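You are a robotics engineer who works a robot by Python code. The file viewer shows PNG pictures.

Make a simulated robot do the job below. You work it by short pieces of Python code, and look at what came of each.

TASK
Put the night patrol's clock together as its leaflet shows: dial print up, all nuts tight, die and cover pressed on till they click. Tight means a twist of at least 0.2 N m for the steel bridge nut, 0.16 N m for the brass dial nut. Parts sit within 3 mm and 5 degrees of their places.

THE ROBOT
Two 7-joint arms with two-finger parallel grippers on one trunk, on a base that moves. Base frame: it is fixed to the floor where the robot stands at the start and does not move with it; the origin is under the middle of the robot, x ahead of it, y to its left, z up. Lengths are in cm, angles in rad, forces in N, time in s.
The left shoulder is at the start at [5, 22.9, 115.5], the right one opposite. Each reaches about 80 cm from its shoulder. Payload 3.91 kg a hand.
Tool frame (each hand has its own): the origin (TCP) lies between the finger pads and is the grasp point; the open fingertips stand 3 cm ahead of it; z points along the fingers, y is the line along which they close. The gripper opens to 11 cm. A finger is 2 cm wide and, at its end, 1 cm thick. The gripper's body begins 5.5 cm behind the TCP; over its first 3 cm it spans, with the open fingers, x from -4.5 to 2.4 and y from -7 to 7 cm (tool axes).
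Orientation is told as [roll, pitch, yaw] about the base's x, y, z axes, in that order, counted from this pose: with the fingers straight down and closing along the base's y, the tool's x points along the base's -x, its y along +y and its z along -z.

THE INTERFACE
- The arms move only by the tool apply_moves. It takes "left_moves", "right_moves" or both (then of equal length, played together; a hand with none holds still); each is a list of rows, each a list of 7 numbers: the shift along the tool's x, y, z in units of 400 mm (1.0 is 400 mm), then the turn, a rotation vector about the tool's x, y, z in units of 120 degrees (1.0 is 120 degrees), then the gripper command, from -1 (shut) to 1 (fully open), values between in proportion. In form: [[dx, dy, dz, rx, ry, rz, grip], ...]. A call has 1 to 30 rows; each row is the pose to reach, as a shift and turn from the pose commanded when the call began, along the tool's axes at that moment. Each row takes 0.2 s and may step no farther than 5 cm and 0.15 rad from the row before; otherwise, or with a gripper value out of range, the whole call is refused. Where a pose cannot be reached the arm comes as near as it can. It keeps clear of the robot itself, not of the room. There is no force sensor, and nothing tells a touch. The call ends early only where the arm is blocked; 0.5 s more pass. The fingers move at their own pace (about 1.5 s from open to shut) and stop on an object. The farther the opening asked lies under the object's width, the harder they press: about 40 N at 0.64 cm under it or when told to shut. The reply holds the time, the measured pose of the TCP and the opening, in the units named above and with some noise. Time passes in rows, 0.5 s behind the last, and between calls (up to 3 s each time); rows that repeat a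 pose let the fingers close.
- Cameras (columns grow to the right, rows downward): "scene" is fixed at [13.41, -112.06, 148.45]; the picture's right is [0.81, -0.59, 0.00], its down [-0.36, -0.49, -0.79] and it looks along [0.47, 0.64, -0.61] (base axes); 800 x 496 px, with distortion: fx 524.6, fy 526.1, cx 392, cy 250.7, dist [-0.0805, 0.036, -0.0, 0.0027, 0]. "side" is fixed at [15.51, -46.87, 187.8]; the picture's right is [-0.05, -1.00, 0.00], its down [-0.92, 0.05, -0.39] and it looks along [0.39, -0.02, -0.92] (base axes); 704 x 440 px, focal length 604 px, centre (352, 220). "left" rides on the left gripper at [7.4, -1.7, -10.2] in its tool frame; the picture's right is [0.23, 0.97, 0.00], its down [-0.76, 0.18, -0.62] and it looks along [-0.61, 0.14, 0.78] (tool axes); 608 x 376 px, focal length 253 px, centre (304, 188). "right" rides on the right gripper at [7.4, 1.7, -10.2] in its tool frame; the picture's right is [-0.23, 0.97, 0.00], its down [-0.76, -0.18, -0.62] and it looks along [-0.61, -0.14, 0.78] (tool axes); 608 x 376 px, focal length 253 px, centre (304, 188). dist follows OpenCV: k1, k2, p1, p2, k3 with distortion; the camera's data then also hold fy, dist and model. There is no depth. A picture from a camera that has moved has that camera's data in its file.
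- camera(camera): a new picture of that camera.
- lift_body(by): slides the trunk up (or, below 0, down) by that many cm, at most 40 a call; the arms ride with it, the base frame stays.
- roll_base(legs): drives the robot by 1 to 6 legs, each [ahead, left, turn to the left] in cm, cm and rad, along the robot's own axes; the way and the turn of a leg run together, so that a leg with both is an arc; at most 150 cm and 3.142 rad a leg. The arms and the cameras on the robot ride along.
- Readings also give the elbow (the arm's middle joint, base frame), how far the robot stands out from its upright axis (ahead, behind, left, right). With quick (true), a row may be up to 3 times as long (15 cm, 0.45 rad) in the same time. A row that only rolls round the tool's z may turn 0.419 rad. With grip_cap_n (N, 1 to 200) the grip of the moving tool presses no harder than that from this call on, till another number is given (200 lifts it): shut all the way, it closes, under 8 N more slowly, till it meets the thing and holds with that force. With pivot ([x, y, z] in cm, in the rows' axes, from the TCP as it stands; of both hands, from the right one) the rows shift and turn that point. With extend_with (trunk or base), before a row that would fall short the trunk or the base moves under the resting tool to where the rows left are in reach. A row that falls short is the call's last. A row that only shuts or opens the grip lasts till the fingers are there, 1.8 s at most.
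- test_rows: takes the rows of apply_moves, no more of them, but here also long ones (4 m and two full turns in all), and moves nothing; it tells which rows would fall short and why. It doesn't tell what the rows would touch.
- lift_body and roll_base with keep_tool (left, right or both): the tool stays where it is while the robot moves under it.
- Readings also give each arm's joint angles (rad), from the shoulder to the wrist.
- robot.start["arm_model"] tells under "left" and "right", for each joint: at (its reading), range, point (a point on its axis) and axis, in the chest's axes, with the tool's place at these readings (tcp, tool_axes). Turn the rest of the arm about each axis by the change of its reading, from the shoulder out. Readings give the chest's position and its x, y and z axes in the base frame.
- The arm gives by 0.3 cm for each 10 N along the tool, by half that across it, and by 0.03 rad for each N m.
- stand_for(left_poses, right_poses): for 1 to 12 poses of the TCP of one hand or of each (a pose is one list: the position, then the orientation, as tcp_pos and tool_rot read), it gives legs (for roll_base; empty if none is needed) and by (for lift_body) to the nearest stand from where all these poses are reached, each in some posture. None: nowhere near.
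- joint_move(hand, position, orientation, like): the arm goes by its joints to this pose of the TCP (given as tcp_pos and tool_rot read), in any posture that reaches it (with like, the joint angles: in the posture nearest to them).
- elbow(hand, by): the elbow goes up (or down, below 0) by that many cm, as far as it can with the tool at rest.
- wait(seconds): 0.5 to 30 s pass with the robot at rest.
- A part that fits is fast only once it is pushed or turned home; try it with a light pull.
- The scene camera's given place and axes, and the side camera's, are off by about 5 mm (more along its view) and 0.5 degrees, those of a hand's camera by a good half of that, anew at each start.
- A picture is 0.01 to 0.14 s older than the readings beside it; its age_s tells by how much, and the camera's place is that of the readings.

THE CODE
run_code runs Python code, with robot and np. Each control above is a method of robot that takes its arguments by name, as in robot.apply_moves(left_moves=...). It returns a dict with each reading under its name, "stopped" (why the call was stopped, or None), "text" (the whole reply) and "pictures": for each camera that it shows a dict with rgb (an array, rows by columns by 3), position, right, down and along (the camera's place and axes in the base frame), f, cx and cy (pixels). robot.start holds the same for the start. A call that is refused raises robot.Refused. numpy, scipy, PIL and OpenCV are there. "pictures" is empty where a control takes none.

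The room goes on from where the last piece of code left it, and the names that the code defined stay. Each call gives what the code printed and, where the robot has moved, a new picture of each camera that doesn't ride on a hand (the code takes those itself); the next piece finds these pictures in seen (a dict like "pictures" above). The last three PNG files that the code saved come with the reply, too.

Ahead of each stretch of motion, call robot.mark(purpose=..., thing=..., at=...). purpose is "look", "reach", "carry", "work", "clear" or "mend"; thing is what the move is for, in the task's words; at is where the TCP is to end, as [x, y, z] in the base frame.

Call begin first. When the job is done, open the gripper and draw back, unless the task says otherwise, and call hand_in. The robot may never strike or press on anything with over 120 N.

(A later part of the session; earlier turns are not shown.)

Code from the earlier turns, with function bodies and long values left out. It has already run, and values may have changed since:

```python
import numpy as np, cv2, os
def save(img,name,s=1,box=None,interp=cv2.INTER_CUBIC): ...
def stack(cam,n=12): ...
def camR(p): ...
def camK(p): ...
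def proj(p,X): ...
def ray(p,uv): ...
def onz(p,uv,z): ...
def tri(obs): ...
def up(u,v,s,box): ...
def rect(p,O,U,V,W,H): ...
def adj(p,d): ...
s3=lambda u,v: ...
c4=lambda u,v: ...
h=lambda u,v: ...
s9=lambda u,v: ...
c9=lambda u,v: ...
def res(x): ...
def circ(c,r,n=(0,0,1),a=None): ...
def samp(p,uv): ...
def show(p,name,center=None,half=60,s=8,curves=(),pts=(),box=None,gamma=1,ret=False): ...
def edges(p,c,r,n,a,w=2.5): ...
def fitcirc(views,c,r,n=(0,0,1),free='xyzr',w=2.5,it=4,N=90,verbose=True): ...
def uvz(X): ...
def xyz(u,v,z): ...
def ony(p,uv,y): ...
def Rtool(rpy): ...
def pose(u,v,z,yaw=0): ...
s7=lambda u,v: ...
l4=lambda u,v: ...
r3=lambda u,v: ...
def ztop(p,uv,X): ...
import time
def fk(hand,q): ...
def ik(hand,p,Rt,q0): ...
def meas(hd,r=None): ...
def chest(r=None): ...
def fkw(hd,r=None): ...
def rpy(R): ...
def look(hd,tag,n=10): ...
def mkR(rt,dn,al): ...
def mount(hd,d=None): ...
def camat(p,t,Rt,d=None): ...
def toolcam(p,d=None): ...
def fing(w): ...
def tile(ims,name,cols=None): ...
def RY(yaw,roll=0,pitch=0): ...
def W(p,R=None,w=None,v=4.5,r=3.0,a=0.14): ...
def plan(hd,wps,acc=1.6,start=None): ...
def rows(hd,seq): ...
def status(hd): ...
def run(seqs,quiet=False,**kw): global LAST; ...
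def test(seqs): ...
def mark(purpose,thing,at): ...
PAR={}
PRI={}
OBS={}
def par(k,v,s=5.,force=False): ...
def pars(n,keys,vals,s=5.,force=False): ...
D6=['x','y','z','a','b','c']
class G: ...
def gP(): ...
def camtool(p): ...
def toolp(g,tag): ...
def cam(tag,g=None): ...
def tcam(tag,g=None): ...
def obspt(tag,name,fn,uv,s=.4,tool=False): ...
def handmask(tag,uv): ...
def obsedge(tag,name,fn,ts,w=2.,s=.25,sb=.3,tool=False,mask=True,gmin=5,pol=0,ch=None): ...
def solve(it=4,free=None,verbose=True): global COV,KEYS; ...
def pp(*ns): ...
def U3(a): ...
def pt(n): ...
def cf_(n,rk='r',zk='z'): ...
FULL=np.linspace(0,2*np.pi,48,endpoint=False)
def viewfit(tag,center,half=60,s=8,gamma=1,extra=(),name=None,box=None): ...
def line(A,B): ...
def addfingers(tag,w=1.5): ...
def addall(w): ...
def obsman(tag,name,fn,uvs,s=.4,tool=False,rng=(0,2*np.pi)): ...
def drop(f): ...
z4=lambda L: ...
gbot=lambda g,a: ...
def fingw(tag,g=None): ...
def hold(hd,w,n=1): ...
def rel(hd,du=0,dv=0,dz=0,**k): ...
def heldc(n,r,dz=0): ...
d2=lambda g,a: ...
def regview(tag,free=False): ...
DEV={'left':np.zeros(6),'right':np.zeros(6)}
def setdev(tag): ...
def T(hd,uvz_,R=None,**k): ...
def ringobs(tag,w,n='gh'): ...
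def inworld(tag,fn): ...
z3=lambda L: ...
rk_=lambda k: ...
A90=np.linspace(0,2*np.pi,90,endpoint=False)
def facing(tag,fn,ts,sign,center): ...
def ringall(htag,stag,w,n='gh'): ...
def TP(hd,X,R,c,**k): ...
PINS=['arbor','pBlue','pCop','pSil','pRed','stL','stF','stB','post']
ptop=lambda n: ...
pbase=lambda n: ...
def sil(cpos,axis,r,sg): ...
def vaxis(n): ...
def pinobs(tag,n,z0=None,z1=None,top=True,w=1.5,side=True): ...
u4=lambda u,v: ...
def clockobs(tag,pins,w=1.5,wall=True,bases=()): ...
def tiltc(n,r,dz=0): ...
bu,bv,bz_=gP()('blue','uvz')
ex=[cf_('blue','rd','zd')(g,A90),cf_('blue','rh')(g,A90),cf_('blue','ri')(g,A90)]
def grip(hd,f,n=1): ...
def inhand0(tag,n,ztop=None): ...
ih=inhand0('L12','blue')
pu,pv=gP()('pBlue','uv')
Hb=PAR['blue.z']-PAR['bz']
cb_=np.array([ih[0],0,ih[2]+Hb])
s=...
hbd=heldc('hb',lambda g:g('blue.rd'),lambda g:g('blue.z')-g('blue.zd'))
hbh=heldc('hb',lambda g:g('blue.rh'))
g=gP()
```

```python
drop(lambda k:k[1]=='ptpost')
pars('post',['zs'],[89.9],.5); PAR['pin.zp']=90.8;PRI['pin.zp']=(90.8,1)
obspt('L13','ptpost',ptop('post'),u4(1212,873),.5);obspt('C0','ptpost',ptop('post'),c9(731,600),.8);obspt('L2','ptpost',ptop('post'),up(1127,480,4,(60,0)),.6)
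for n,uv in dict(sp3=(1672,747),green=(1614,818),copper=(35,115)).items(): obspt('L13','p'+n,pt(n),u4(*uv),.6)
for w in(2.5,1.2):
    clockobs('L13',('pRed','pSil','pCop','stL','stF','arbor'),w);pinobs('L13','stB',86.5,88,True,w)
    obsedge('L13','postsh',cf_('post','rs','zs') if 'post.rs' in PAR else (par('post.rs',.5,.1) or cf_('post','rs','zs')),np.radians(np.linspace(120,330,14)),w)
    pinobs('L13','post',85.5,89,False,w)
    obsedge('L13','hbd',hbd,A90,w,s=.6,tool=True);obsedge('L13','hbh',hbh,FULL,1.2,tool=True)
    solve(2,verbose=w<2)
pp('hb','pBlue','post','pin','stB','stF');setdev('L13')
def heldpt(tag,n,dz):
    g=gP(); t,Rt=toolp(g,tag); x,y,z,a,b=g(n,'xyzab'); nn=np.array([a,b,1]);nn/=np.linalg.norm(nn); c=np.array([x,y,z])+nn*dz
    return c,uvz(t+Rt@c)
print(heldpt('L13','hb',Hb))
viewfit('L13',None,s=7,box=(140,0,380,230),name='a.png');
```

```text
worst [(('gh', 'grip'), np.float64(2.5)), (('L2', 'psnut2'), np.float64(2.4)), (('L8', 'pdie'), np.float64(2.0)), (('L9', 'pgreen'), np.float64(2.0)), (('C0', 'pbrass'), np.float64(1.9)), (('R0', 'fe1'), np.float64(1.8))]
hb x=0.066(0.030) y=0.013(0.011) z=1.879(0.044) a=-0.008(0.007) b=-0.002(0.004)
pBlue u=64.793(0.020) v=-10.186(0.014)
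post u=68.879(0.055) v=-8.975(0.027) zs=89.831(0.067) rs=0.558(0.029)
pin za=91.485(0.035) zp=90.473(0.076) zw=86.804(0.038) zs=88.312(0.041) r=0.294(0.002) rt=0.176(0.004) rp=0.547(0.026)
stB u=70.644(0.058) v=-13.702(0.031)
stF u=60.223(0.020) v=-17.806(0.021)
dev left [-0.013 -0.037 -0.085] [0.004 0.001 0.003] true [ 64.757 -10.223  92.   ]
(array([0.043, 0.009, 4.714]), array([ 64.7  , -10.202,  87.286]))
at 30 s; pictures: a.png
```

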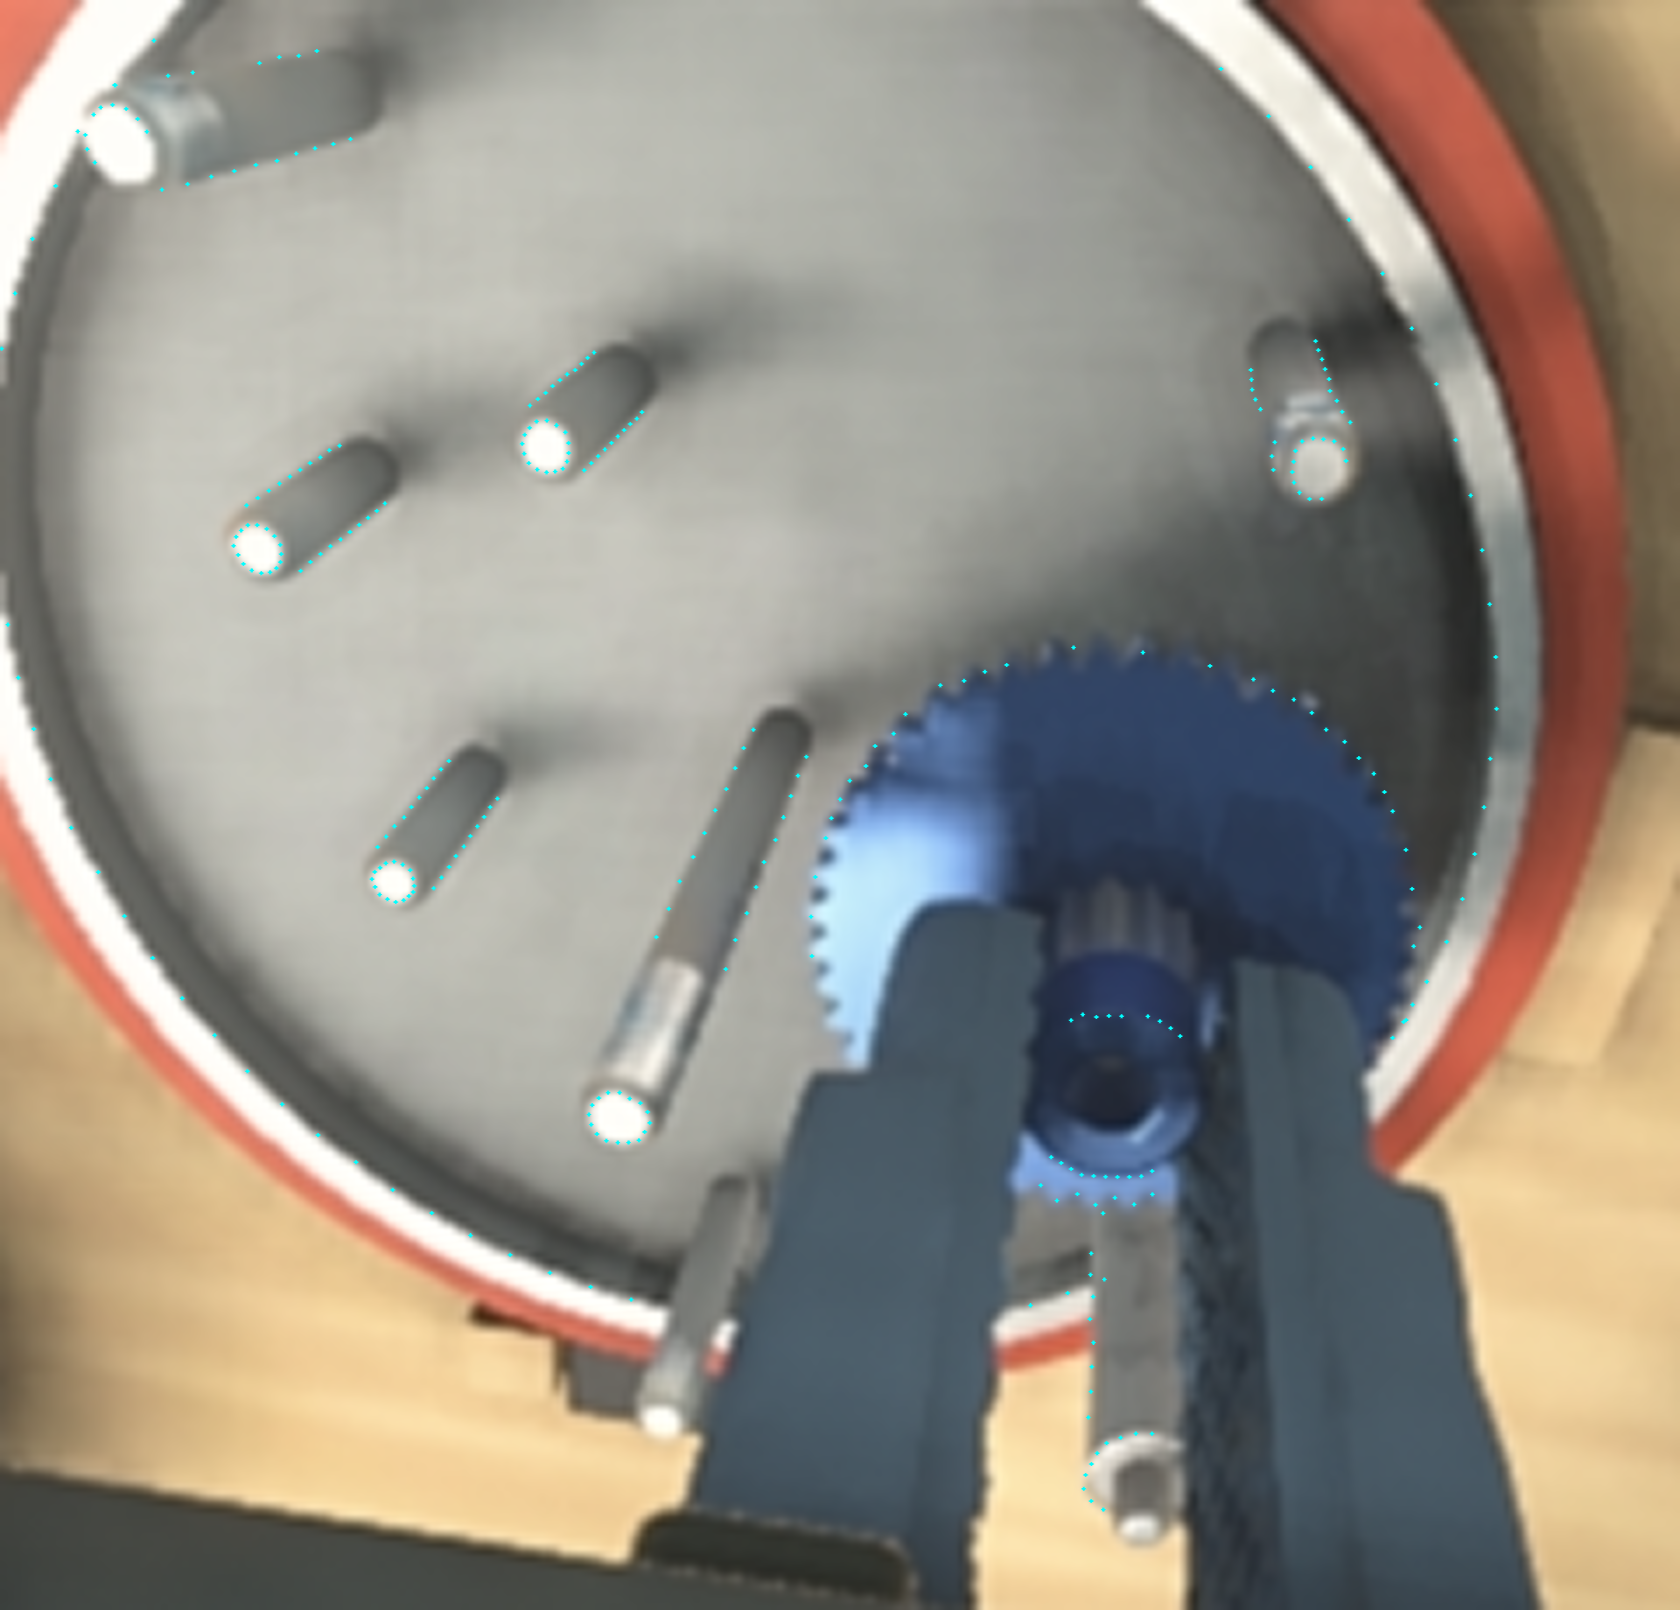

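```python
pu,pv=gP()('pBlue','uv'); cb_=heldpt('L13','hb',Hb)[0]
run({'left':plan('left',[TP('left',(pu,pv,87.05),RY(0),cb_,v=.4,r=0),TP('left',(pu,pv,86.2),RY(0),cb_,v=.4)])})
L14=look('left','L14');regview('L14')
pars('hb2','xyzab',gP()('hb','xyzab'),[.1,.02,.2,.03,.01],True)
hbd2=heldc('hb2',lambda g:g('blue.rd'),lambda g:g('blue.z')-g('blue.zd'));hbh2=heldc('hb2',lambda g:g('blue.rh'))
for w in(2.5,1.2):
    clockobs('L14',('pRed','pSil','pCop','stL','arbor'),w)
    obsedge('L14','hbd',hbd2,A90,w,s=.6,tool=True);obsedge('L14','hbh',hbh2,FULL,1.2,tool=True)
    solve(2,verbose=False)
pp('hb2');setdev('L14');print(heldpt('L14','hb2',Hb))
```

```text
left t 30.6 cmd [ 64.85  -10.158  90.999] meas-cmd [-0.09 -0.01 -0.05] fk-cmd [ 0.11 -0.02 -0.01] rot [ 0.004  0.    -0.003] fkrot [0.004 0.    0.001] open 1.47 q [1.58, 0.361, -1.761, 1.958, -1.634, 1.395, -1.543] elb [ 64.  19. 115.] chest z 115.47
hb2 x=0.067(0.048) y=0.018(0.013) z=1.887(0.082) a=-0.016(0.012) b=-0.008(0.007)
dev left [ 0.045 -0.036 -0.019] [0.003 0.    0.   ] true [ 64.895 -10.194  90.98 ]
(array([ 0.023, -0.005,  4.722]), array([ 64.873, -10.2  ,  86.258]))
at 31 s; pictures: scene, side
```

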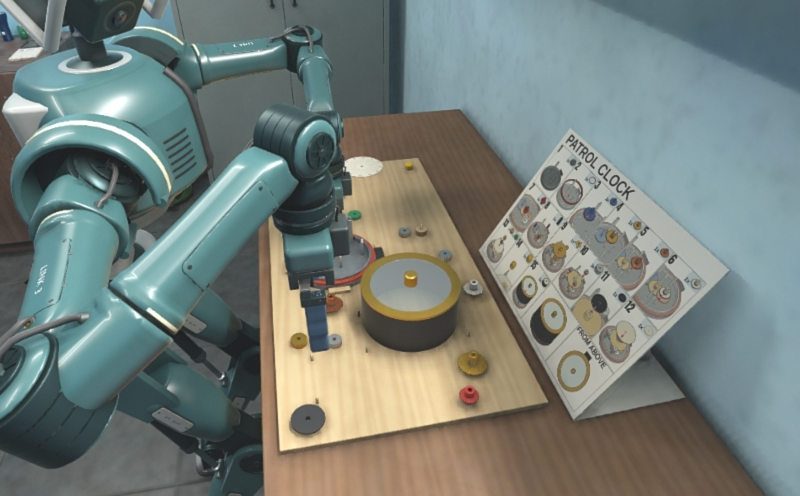

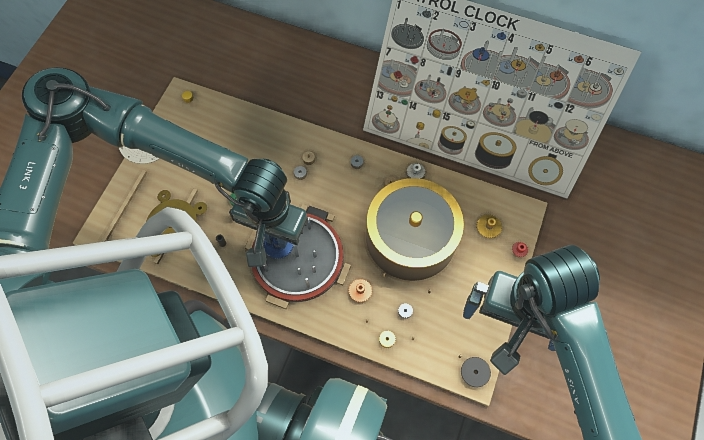

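```python
run({'left':plan('left',[rel('left',-.04,0,-2.2,v=.7)])})
L15=look('left','L15');regview('L15')
for w in(2.5,1.2):
    clockobs('L15',('pRed','pSil','pCop','stL','arbor'),w)
    solve(2,verbose=False)
setdev('L15');print(heldpt('L15','hb2',Hb));pp('clk','brass','copper','silver','red','oright')
g=gP()
viewfit('L15',None,s=4,box=(0,0,440,260),name='a.png',extra=[inworld('L15',f)(g,A90) for f in(hbd2,hbh2)]);
```

```text
left t 31.8 cmd [ 64.81  -10.158  88.799] meas-cmd [ 0.05 -0.07  0.14] fk-cmd [ 0.12 -0.08  0.07] rot [ 0.005  0.002 -0.003] fkrot [ 0.004  0.004 -0.001] open 1.47 q [1.541, 0.354, -1.791, 1.941, -1.679, 1.365, -1.545] elb [ 64.  19. 114.] chest z 115.48
dev left [ 0.104 -0.022  0.053] [ 0.003  0.002 -0.001] true [ 64.914 -10.18   88.852]
(array([ 0.015, -0.005,  4.723]), array([ 64.893, -10.191,  84.129]))
clk u=64.815(0.018) v=-13.687(0.013) zw=85.037(0.035) ro=7.511(0.013) ri=7.082(0.009) zf=84.157(0.040) rf=8.300(5.000)
brass u=83.239(0.058) v=-44.554(0.048) z=85.960(0.080)
copper u=62.895(0.026) v=-26.689(0.027) z=85.914(0.046)
silver u=88.937(0.071) v=-28.173(0.051) z=85.977(0.093)
red u=80.542(0.051) v=-51.018(0.043) z=85.941(0.062)
oright x=-0.013(0.037) y=-0.026(0.038) z=0.002(0.039) a=0.000(0.001) b=0.001(0.001) c=0.001(0.001)
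at 32 s; pictures: scene, side, a.png
```

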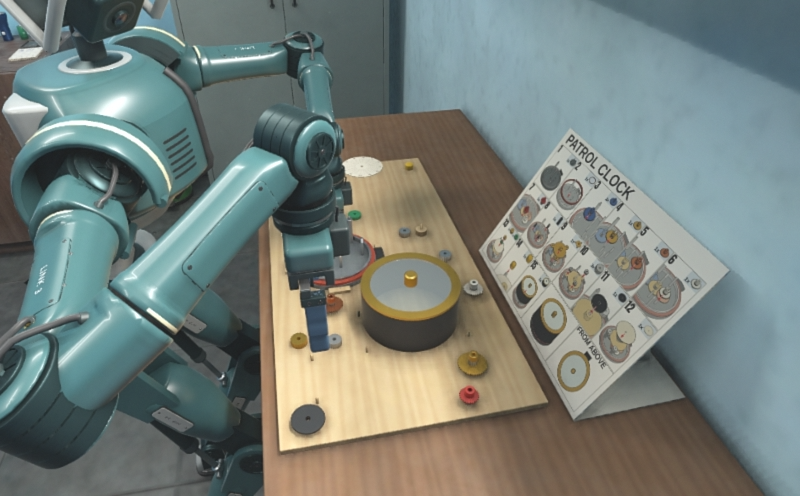

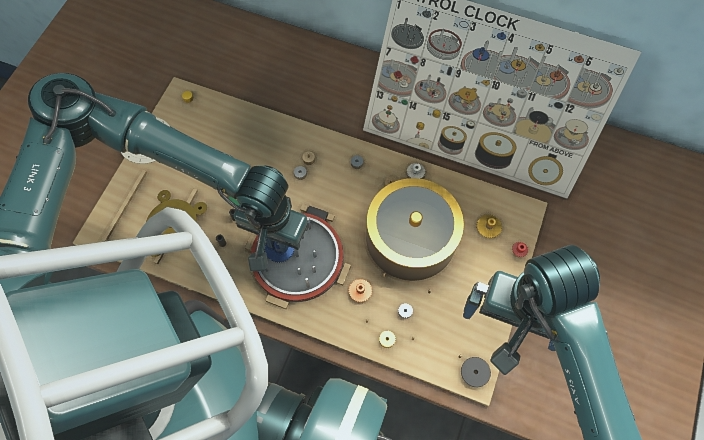

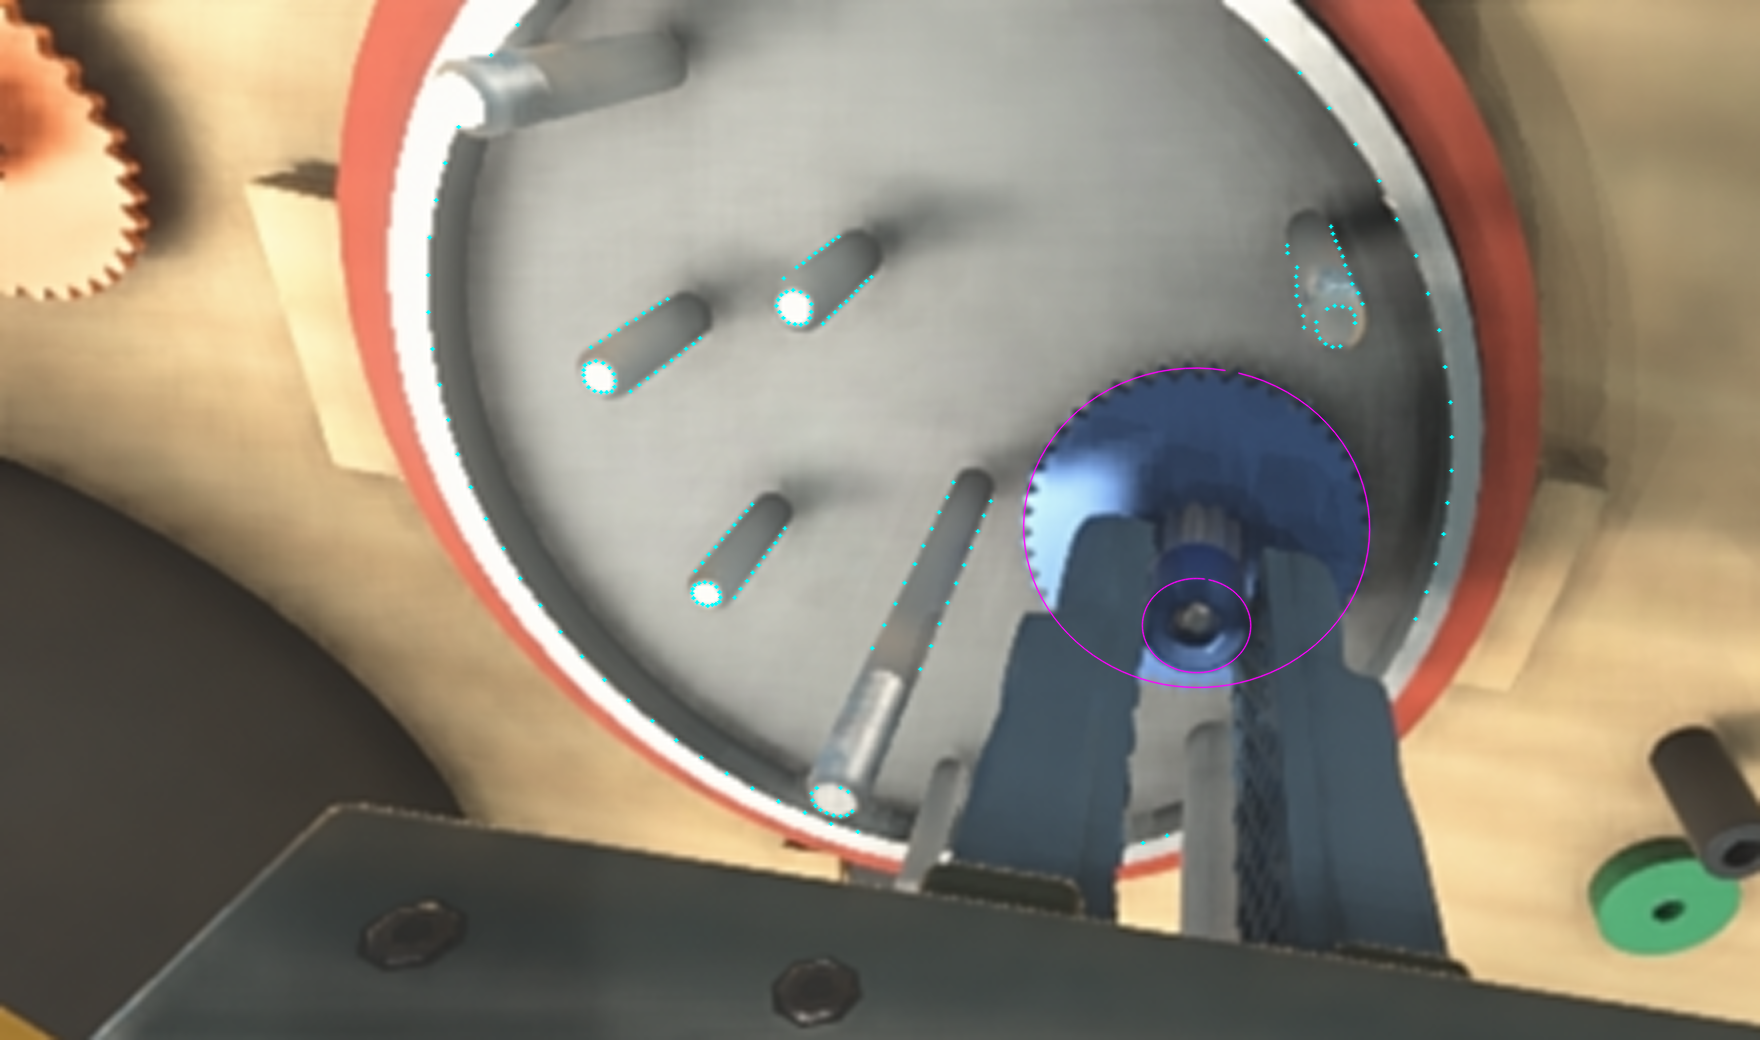

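```python
mark('clear','blue wheel',U3([62,11,98]))
run({'left':hold('left',2.1)},grip_cap_n=200,quiet=True)
DEV['right']=gP()('oright',D6)
u_,v_,z_=gP()('brass','uvz')
sl=plan('left',[rel('left',0,0,5,v=2.5,r=2),T('left',(62,11,98),RY(0),w=3.0)])
sr=plan('right',[T('right',(u_,v_,95),RY(0),w=3.0,r=5),T('right',(u_,v_,z_+1.85),v=1.8)])
mark('reach','brass wheel',U3([u_,v_,z_+1.85]))
run({'left':sl,'right':sr})
R3=look('right','R3');regview('R3');L16=look('left','L16');regview('L16')
show(cam('R3'),'a.png',box=(120,0,608,260),s=3.6,curves=[cf_('cov','ro')(gP(),A90)],pts=[pt(n)(gP()) for n in('brass','red','silver')])
show(cam('L16'),'b.png',box=(0,0,488,260),s=3.6,pts=[pt(n)(gP()) for n in('bridge','lugF','lugB','lugL','sp1','sp2','sp3','green')]);
```

```text
left t 35.3 cmd [61.896 11.022 97.947] meas-cmd [ 0.02 -0.13  0.09] fk-cmd [-0.02 -0.05  0.15] rot [-0.    -0.001 -0.003] fkrot [ 0.     0.001 -0.003] open 3.03 q [1.74, 1.152, -1.705, 2.328, -1.508, 1.536, -1.974] elb [ 49.  38. 118.] chest z 115.76
right t 35.3 cmd [ 83.24  -44.525  87.807] meas-cmd [-0.11 -0.09 -0.16] fk-cmd [-0.07 -0.01  0.09] rot [-0.005  0.     0.002] fkrot [-0.004 -0.001  0.002] open 3.05 q [1.115, 0.784, -1.11, 1.323, -1.913, 1.609, -2.684] elb [ 55. -56. 106.] chest z 115.76
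at 35 s; pictures: scene, side, a.png, b.png
```

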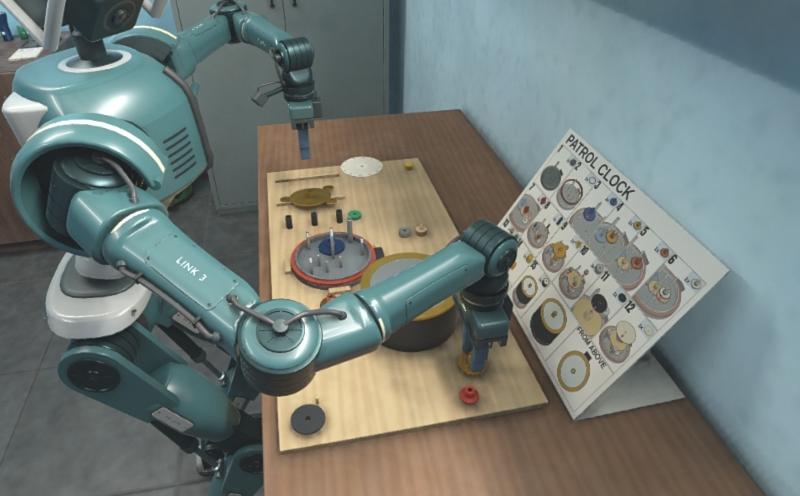

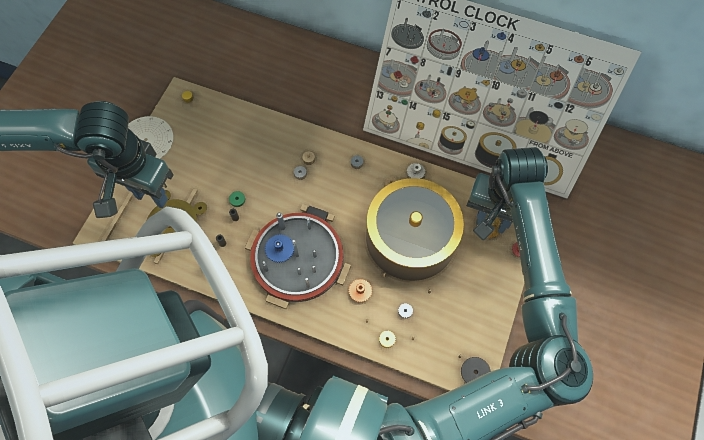

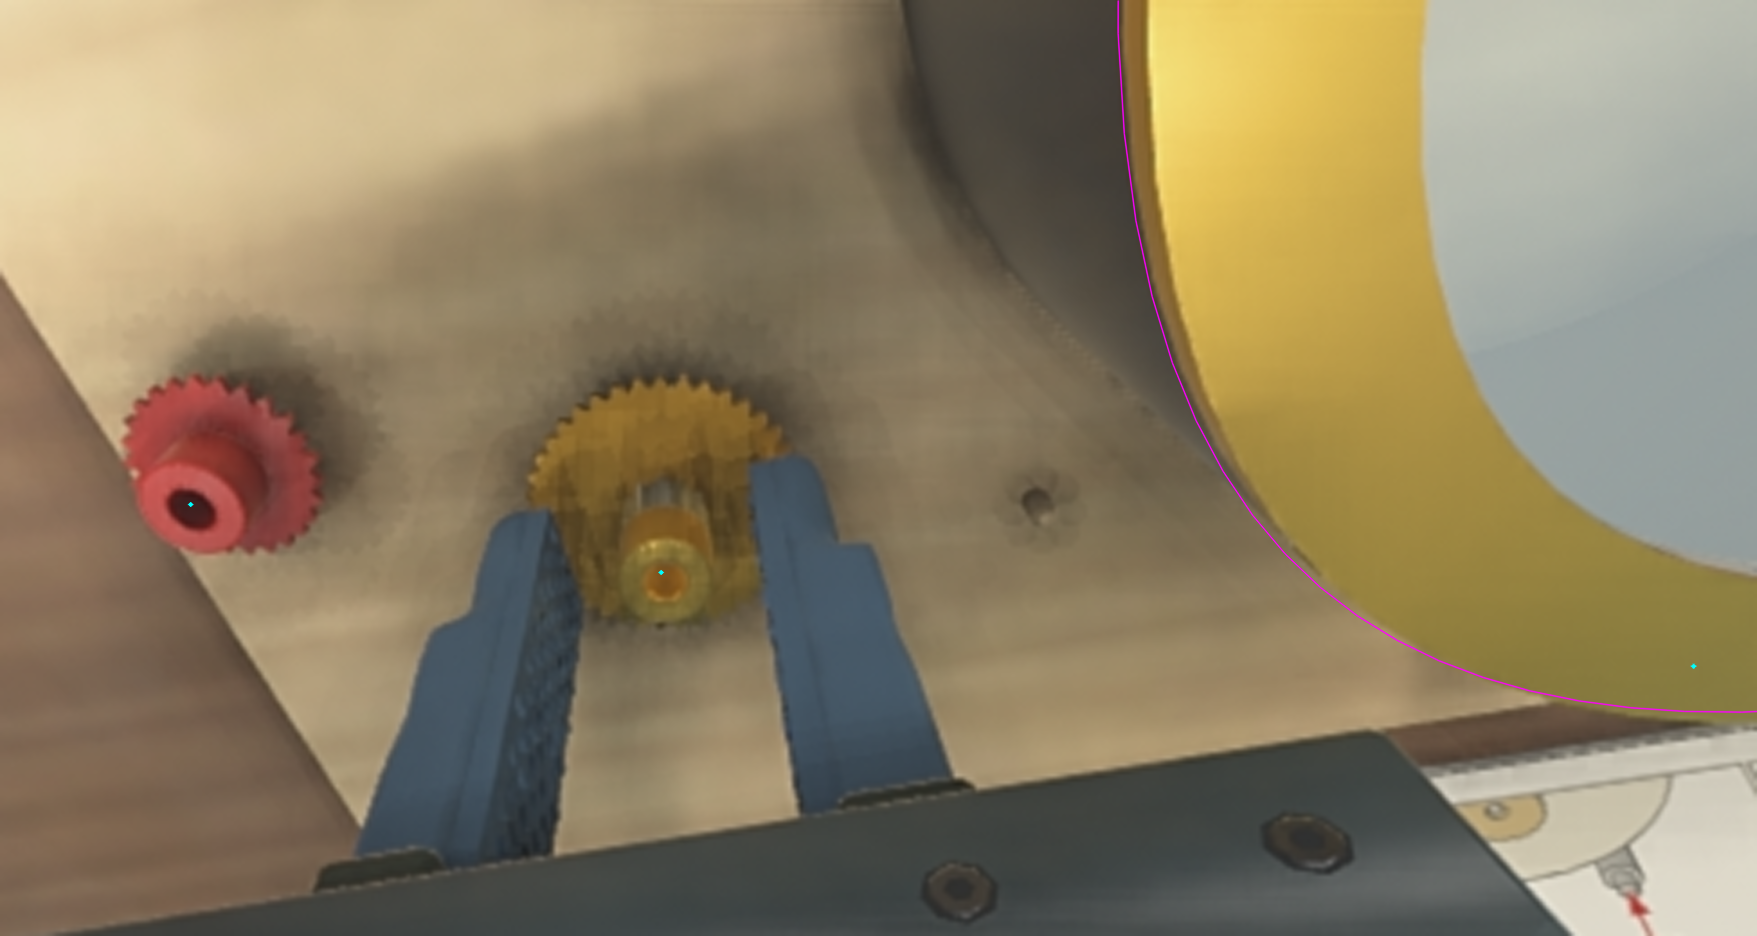

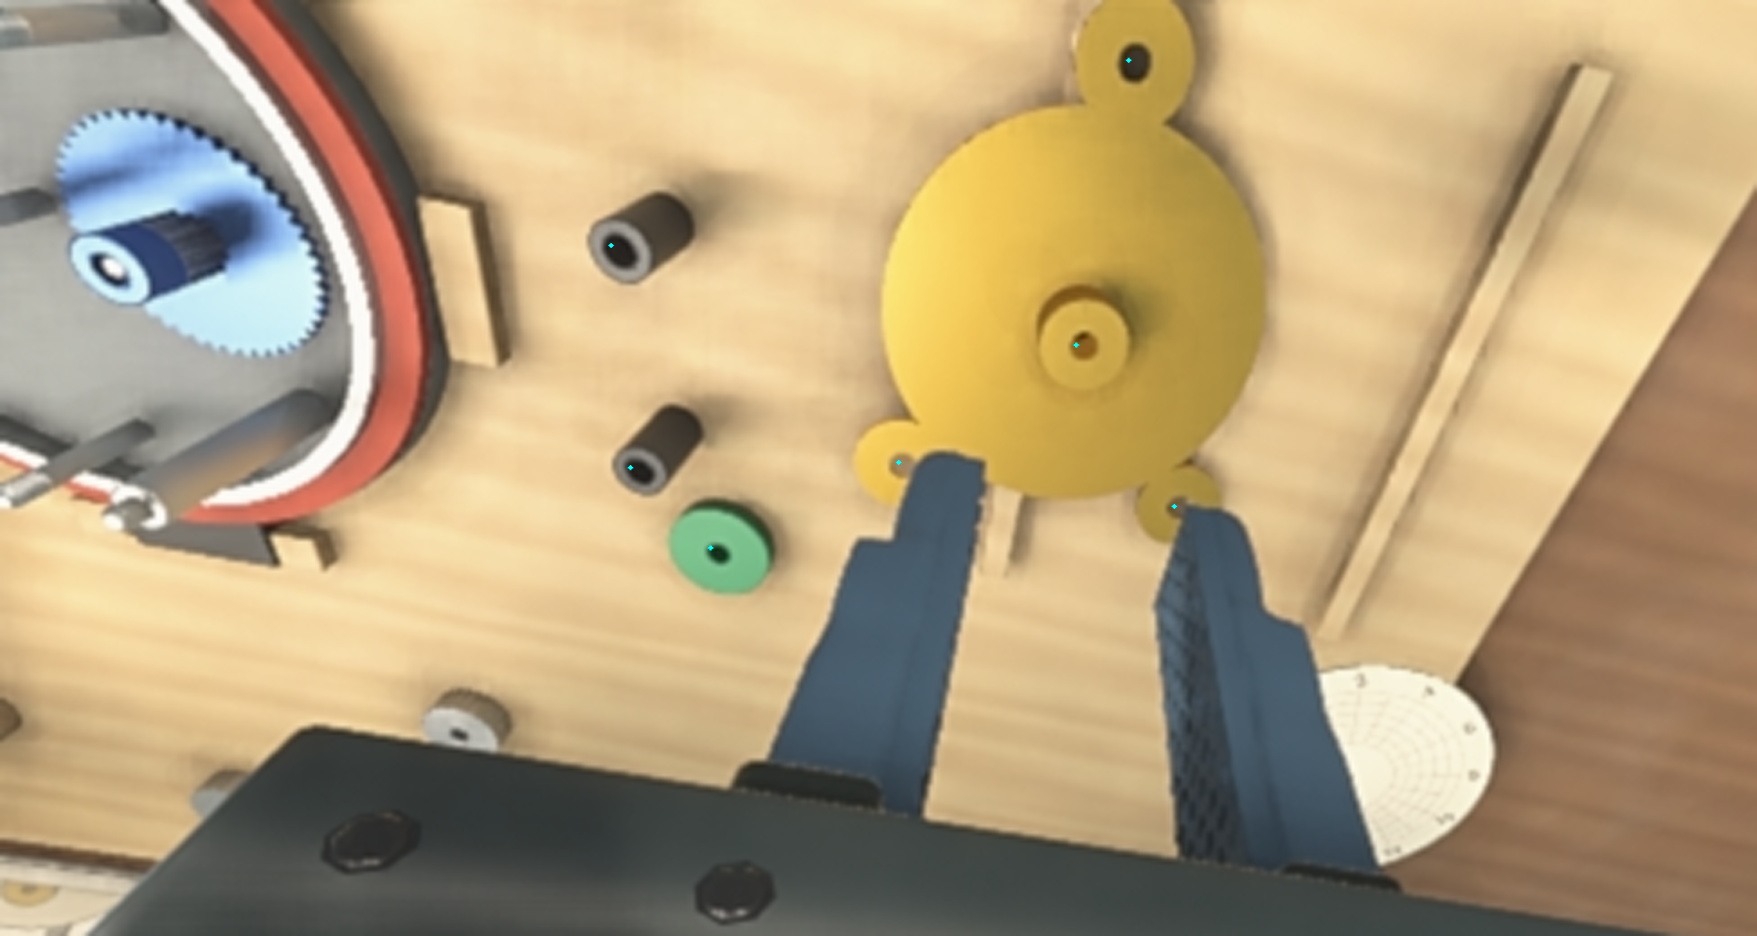

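```python
r36=lambda u,v:up(u,v,3.6,(120,0)); l36=lambda u,v:up(u,v,3.6,(0,0))
for n,uv in dict(brass=(665,581),red=(191,507)).items(): obspt('R3','p'+n,pt(n),r36(*uv),.4)
for n,uv in dict(sp2=(619,248),sp3=(637,469),green=(717,552),bridge=(1084,345),lugF=(1135,62),lugB=(903,464),snut1=(459,734)).items(): obspt('L16','p'+n,pt(n),l36(*uv),.4)
obspt('L16','ptpost',ptop('post'),l36(114,522),.6);obspt('L16','ptstB',ptop('stB'),l36(6,499),.6);obspt('L16','ptpBlue',ptop('pBlue'),l36(112,267),.7)
OBS['wheels','h']=lambda g:(np.array([g(n+'.z') for n in('blue','brass','copper','silver','red')])-g('bz')-g('wh'))/.02
par('wh',2.85,.2)
pars('brass',['zd','rd','rh'],[84.0,2.4,.73],[.5,.3,.03]);pars('red',['zd','rd','rh'],[84.9,1.5,.73],[.5,.3,.1])
solve(2,verbose=False)
for it in range(2):
    obsman('R3','brassd',cf_('brass','rd','zd'),[r36(*x) for x in [(532,485),(560,422),(610,388),(665,380),(730,395),(780,440),(620,620),(700,620)]],1.)
    obsman('R3','redd',cf_('red','rd','zd'),[r36(*x) for x in [(124,440),(150,395),(205,378),(270,405),(318,470),(310,525),(260,552)]],1.)
    solve(2,verbose=False)
for w in(2,1.2):
    for n in('brass','red'):
        obsedge('R3',n+'d',cf_(n,'rd','zd'),A90,w+.4,s=.6);obsedge('R3',n+'h',cf_(n,'rh','z'),FULL,1.2)
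    obsedge('R3','covri',cf_('cov','ri'),A90,w*2);addfingers('R3',w)
    obsedge('L16','wallri',cf_('clk','ri','zw'),np.radians(np.linspace(60,120,20)),w);addfingers('L16',1.2);obsedge('L16','dial2',d2,A90,w)
    solve(2,verbose=w<2)
pp('brass','red','mright','fg','wh','bz','cov','post','stB');setdev('R3');setdev('L16')
g=gP();ex=[cf_(n,*k)(g,A90) for n in('brass','red') for k in(('rd','zd'),('rh','z'))]
viewfit('R3',None,s=7,box=(145,80,385,220),extra=ex,name='a.png');
```

```text
worst [(('L2', 'psnut2'), np.float64(2.5)), (('L16', 'ptstB'), np.float64(2.2)), (('L8', 'pdie'), np.float64(2.1)), (('C0', 'pbrass'), np.float64(2.0)), (('R0', 'fe1'), np.float64(1.9)), (('gh', 'grip'), np.float64(1.8))]
brass u=83.282(0.032) v=-44.560(0.026) z=85.982(0.040) zd=83.906(0.069) rd=2.327(0.025) rh=0.722(0.017)
red u=80.539(0.030) v=-51.009(0.032) z=85.979(0.039) zd=84.737(0.053) rd=1.479(0.020) rh=0.732(0.018)
mright x=-0.097(0.014) y=0.052(0.011) z=0.001(0.032) a=-0.000(0.001) b=-0.002(0.001) c=-0.001(0.001)
fg w=0.054(0.005) z=2.851(0.030) x=0.967(0.004)
wh =2.806(0.032)
bz =83.173(0.036)
cov u=76.085(0.022) v=-31.744(0.018) z=91.000(0.035) ro=8.400(5.000) ri=6.748(0.016)
post u=68.894(0.035) v=-8.972(0.022) zs=89.859(0.048) rs=0.563(0.029)
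stB u=70.634(0.046) v=-13.692(0.026)
dev right [-0.061 -0.073 -0.11 ] [-0.002 -0.001  0.002] true [ 83.179 -44.599  87.697]
dev left [ 0.02  -0.124  0.048] [ 0.     0.    -0.003] true [61.916 10.898 97.995]
at 35 s; pictures: a.png
```

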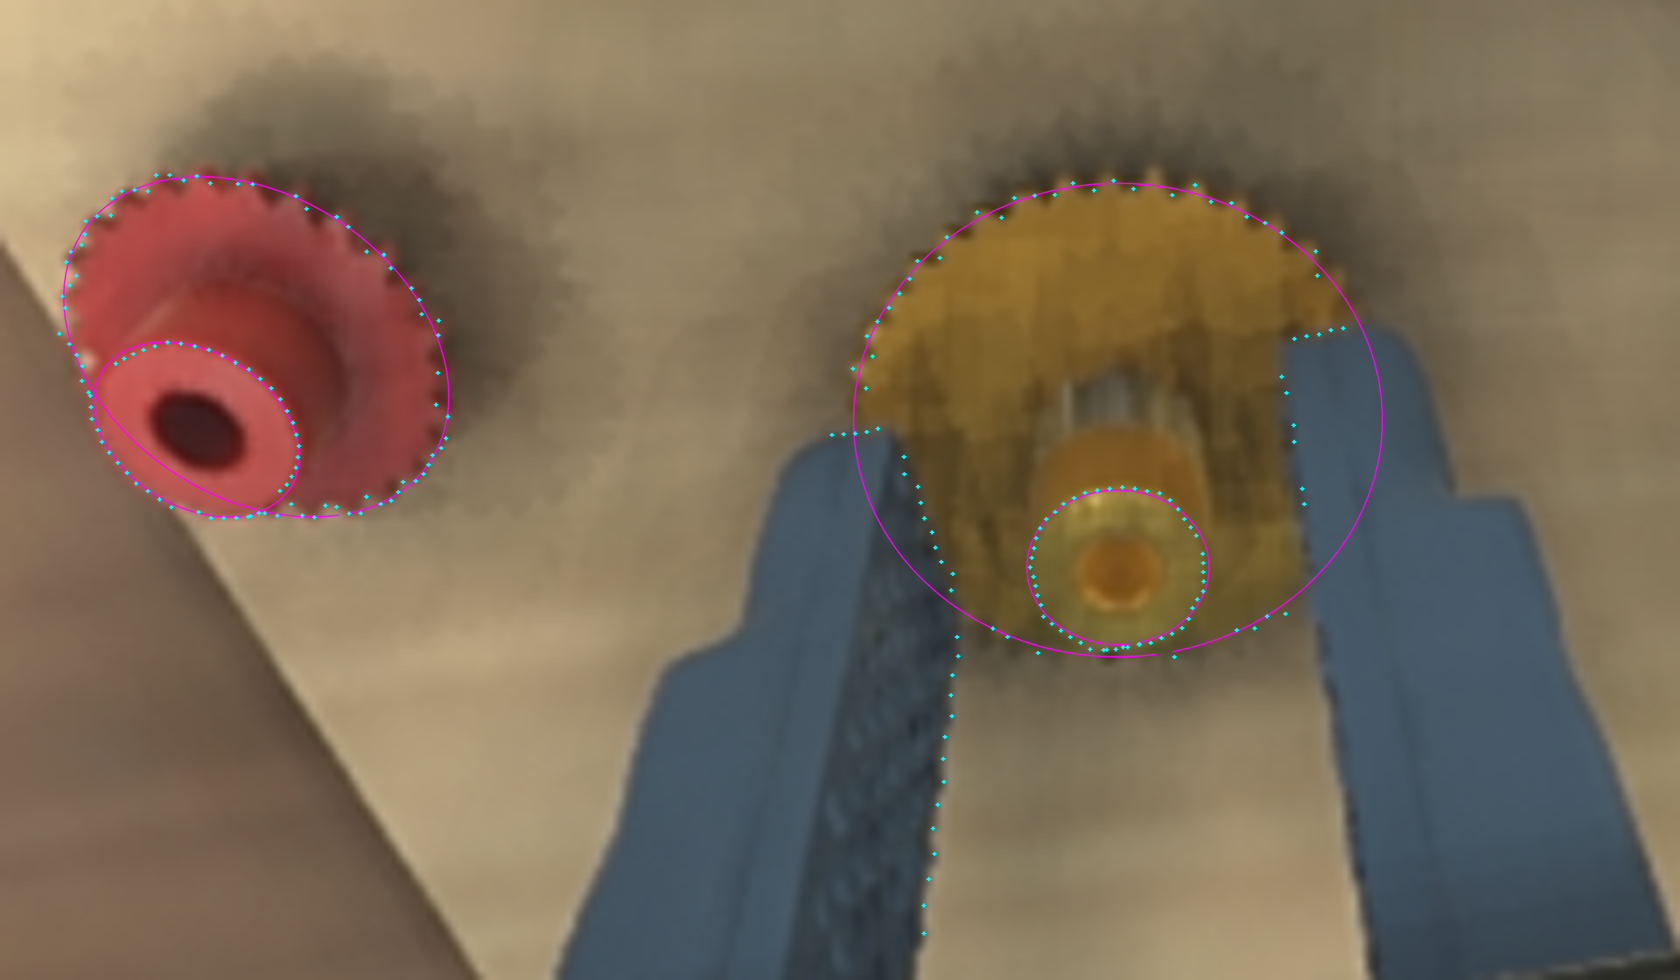

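```python
def carry_to(hd,n,tag,pin,ztop,via,yaw=0,thing='',H=None,f=20,dev=None,zf=None,hover=.5):
    ih=inhand0(tag,n); H=H or PAR['wh']; c=np.array([ih[0],0,ih[2]+H]); print('inhand',ih)
    grip(hd,f)
    pu,pv=gP()(pin,'uv'); mark('carry',thing,U3([pu,pv,(zf or PAR['clk.zf'])+c[2]]))
    DEV[hd]=np.r_[gP()('o'+hd,D6)] if dev is None else dev
    wps=[TP(hd,x[:3],RY(x[3]),c,**x[4]) for x in via]+[TP(hd,(pu,pv,ztop+hover),RY(yaw),c,v=1.5)]
    run({hd:plan(hd,wps)}); return ih
au,av=gP()('arbor','uv')
ih=carry_to('right','brass','R3','arbor',PAR['pin.za'],[(83.2,-44.5,94.4,0,dict(v=3,r=3)),(au,av,94.4,0,dict(r=1.5))],thing='brass wheel')
R4=look('right','R4');regview('R4')
def wheelfns(hn,n): return heldc(hn,lambda g:g(n+'.rd'),lambda g:g(n+'.z')-g(n+'.zd')),heldc(hn,lambda g:g(n+'.rh'))
pars('hbr','xyzab',ih,[.1,.02,.05,.01,.005],True); fd,fh=wheelfns('hbr','brass')
def overlay(tag,fns,box,s=4,name='a.png',gamma=1):
    g=gP(); viewfit(tag,None,s=s,box=box,name=name,gamma=gamma,extra=[inworld(tag,f)(g,A90) for f in fns]+[circ(ptop(n)(g),.18) for n in PINS]+[cf_('clk','ri','zw')(g,A90)])
overlay('R4',(fd,fh),(130,0,480,240),5)
```

```text
inhand [-0.098  0.     1.715  0.003  0.   ]
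right t 36.2 cmd [ 83.24  -44.525  87.807] meas-cmd [-0.11 -0.1  -0.17] fk-cmd [-0.1  -0.01  0.04] rot [-0.005  0.     0.002] fkrot [-0.003 -0.     0.002] open 1.42 q [1.114, 0.784, -1.11, 1.323, -1.913, 1.609, -2.684] elb [ 55. -56. 106.] chest z 115.76
right t 39.5 cmd [ 64.736 -13.675  96.548] meas-cmd [-0.08  0.16 -0.1 ] fk-cmd [-0.2   0.07 -0.06] rot [-0.005  0.     0.003] fkrot [-0.003 -0.     0.001] open 1.38 q [1.468, 0.325, -1.477, 1.95, -1.641, 1.665, -1.524] elb [ 64. -44. 113.] chest z 115.75
at 40 s; pictures: scene, side, a.png
```

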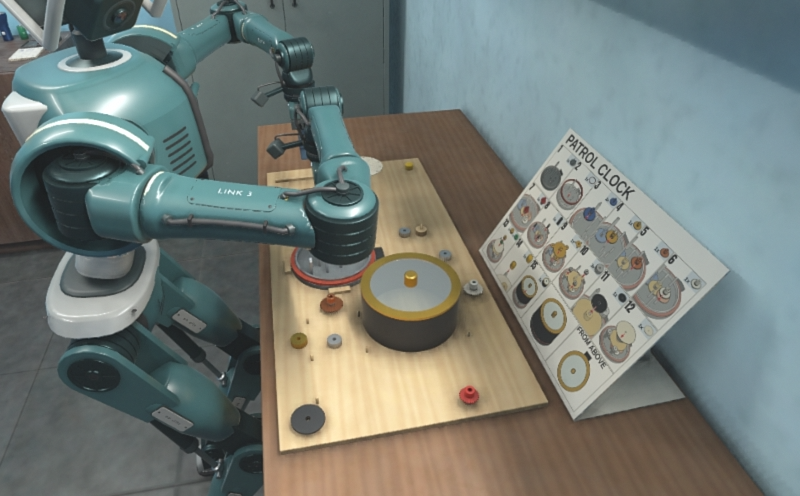

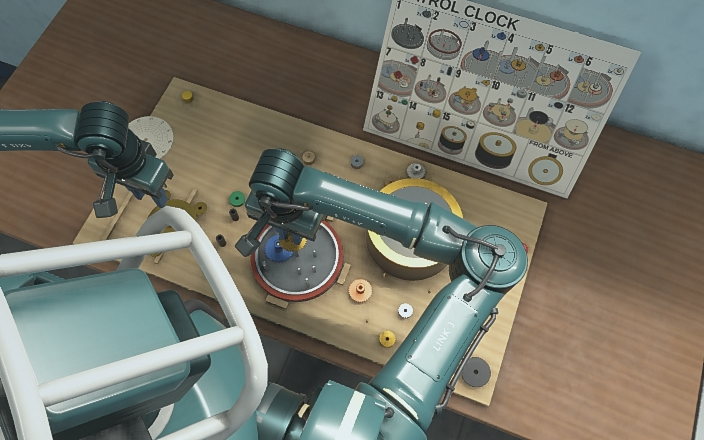

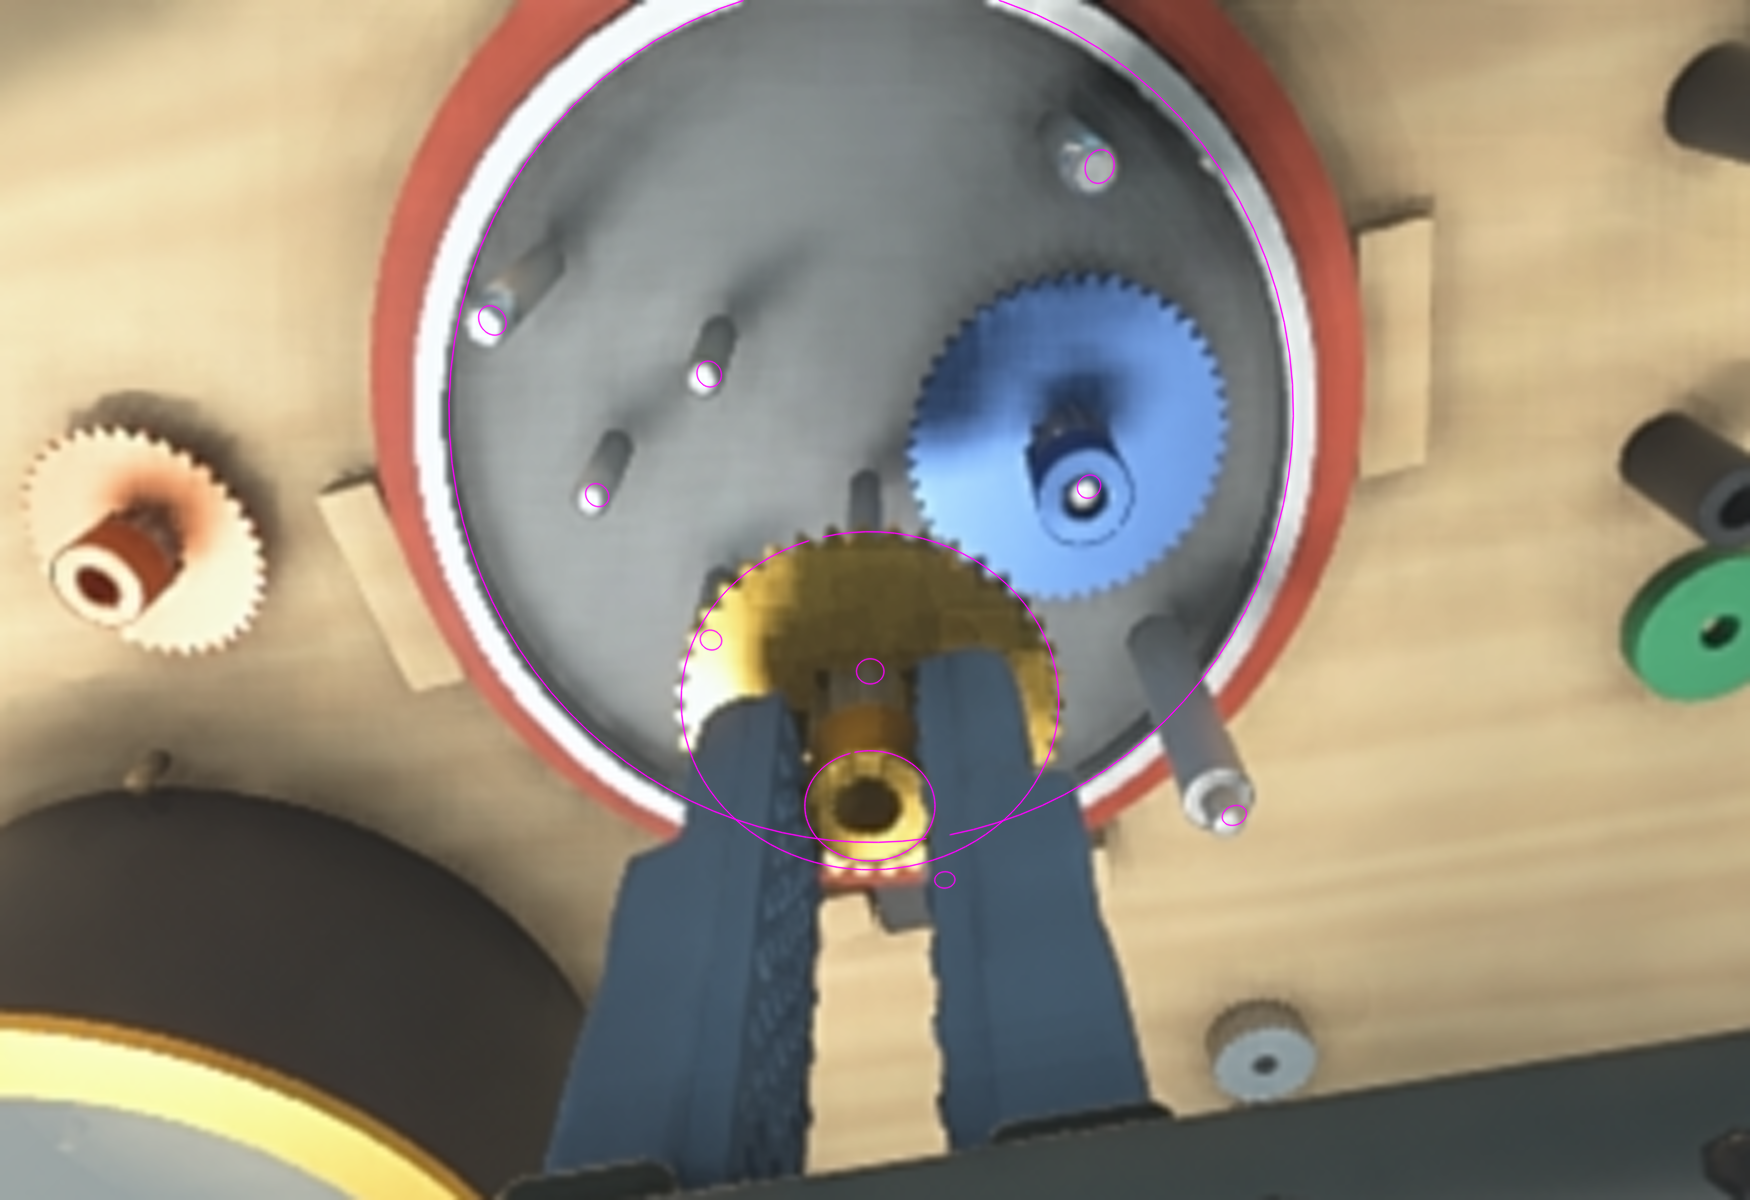

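```python
r5=lambda u,v:up(u,v,5,(130,0))
for n,uv in dict(copper=(96,585),green=(1720,632),snut1=(1265,1065)).items(): obspt('R4','p'+n,pt(n),r5(*uv),.5)
obspt('R4','ptpost',ptop('post'),r5(1229,819),.5)
pars('copper',['zd','rd','rh'],[84.2,2.1,.73],[.5,.3,.03])
def wheelobs(tag,hn,n,w):
    fd,fh=wheelfns(hn,n); obsedge(tag,'hd',fd,A90,w+.4,s=.6,tool=True);obsedge(tag,'hh',fh,FULL,1.2,tool=True)
    obsedge(tag,'hi',heldc(hn,lambda g:g('bore')),np.linspace(0,2*np.pi,20,endpoint=False),1.5,tool=True,mask=False,sb=.6,s=.35)
par('bore',.36,.03)
t0=time.time()
for w in(2.5,1.2):
    clockobs('R4',('pRed','pSil','stL','stF'),w);pinobs('R4','post',84.5,89,False,w)
    obsedge('R4','postsh',cf_('post','rs','zs'),np.radians(np.linspace(90,270,14)),w)
    obsedge('R4','wallro',cf_('clk','ro','zw'),A90,w)
    obsedge('R4','copperh',cf_('copper','rh'),FULL,w);obsedge('R4','copperd',cf_('copper','rd','zd'),A90,w+1.5,s=.6)
    wheelobs('R4','hbr','brass',w);addfingers('R4',1.2)
    solve(2,verbose=w<2)
print(time.time()-t0)
pp('hbr','arbor','mright','copper','post','bore','brass');setdev('R4');print(heldpt('R4','hbr',PAR['wh']))
overlay('R4',wheelfns('hbr','brass'),(130,0,480,200),5)
```

```text
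worst [(('L2', 'psnut2'), np.float64(2.4)), (('L16', 'ptstB'), np.float64(2.2)), (('L8', 'pdie'), np.float64(2.1)), (('C0', 'pbrass'), np.float64(2.1)), (('R0', 'fe1'), np.float64(2.0)), (('gh', 'grip'), np.float64(1.9))]
12.905922174453735
hbr x=-0.080(0.031) y=-0.013(0.010) z=1.700(0.044) a=0.002(0.009) b=0.000(0.005)
arbor u=64.804(0.016) v=-13.695(0.012)
mright x=-0.097(0.013) y=0.053(0.010) z=0.009(0.030) a=-0.000(0.001) b=-0.002(0.001) c=-0.001(0.001)
copper u=62.889(0.019) v=-26.665(0.022) z=85.957(0.035) zd=84.126(0.064) rd=1.998(0.032) rh=0.693(0.020)
post u=68.860(0.031) v=-8.974(0.014) zs=89.880(0.044) rs=0.557(0.017)
bore =0.369(0.023)
brass u=83.276(0.031) v=-44.557(0.026) z=85.973(0.038) zd=83.914(0.059) rd=2.333(0.018) rh=0.725(0.014)
dev right [-0.068  0.092 -0.114] [-0.003 -0.     0.002] true [ 64.669 -13.583  96.434]
(array([-0.076, -0.012,  4.503]), array([ 64.751, -13.603,  91.931]))
at 40 s; pictures: a.png
```

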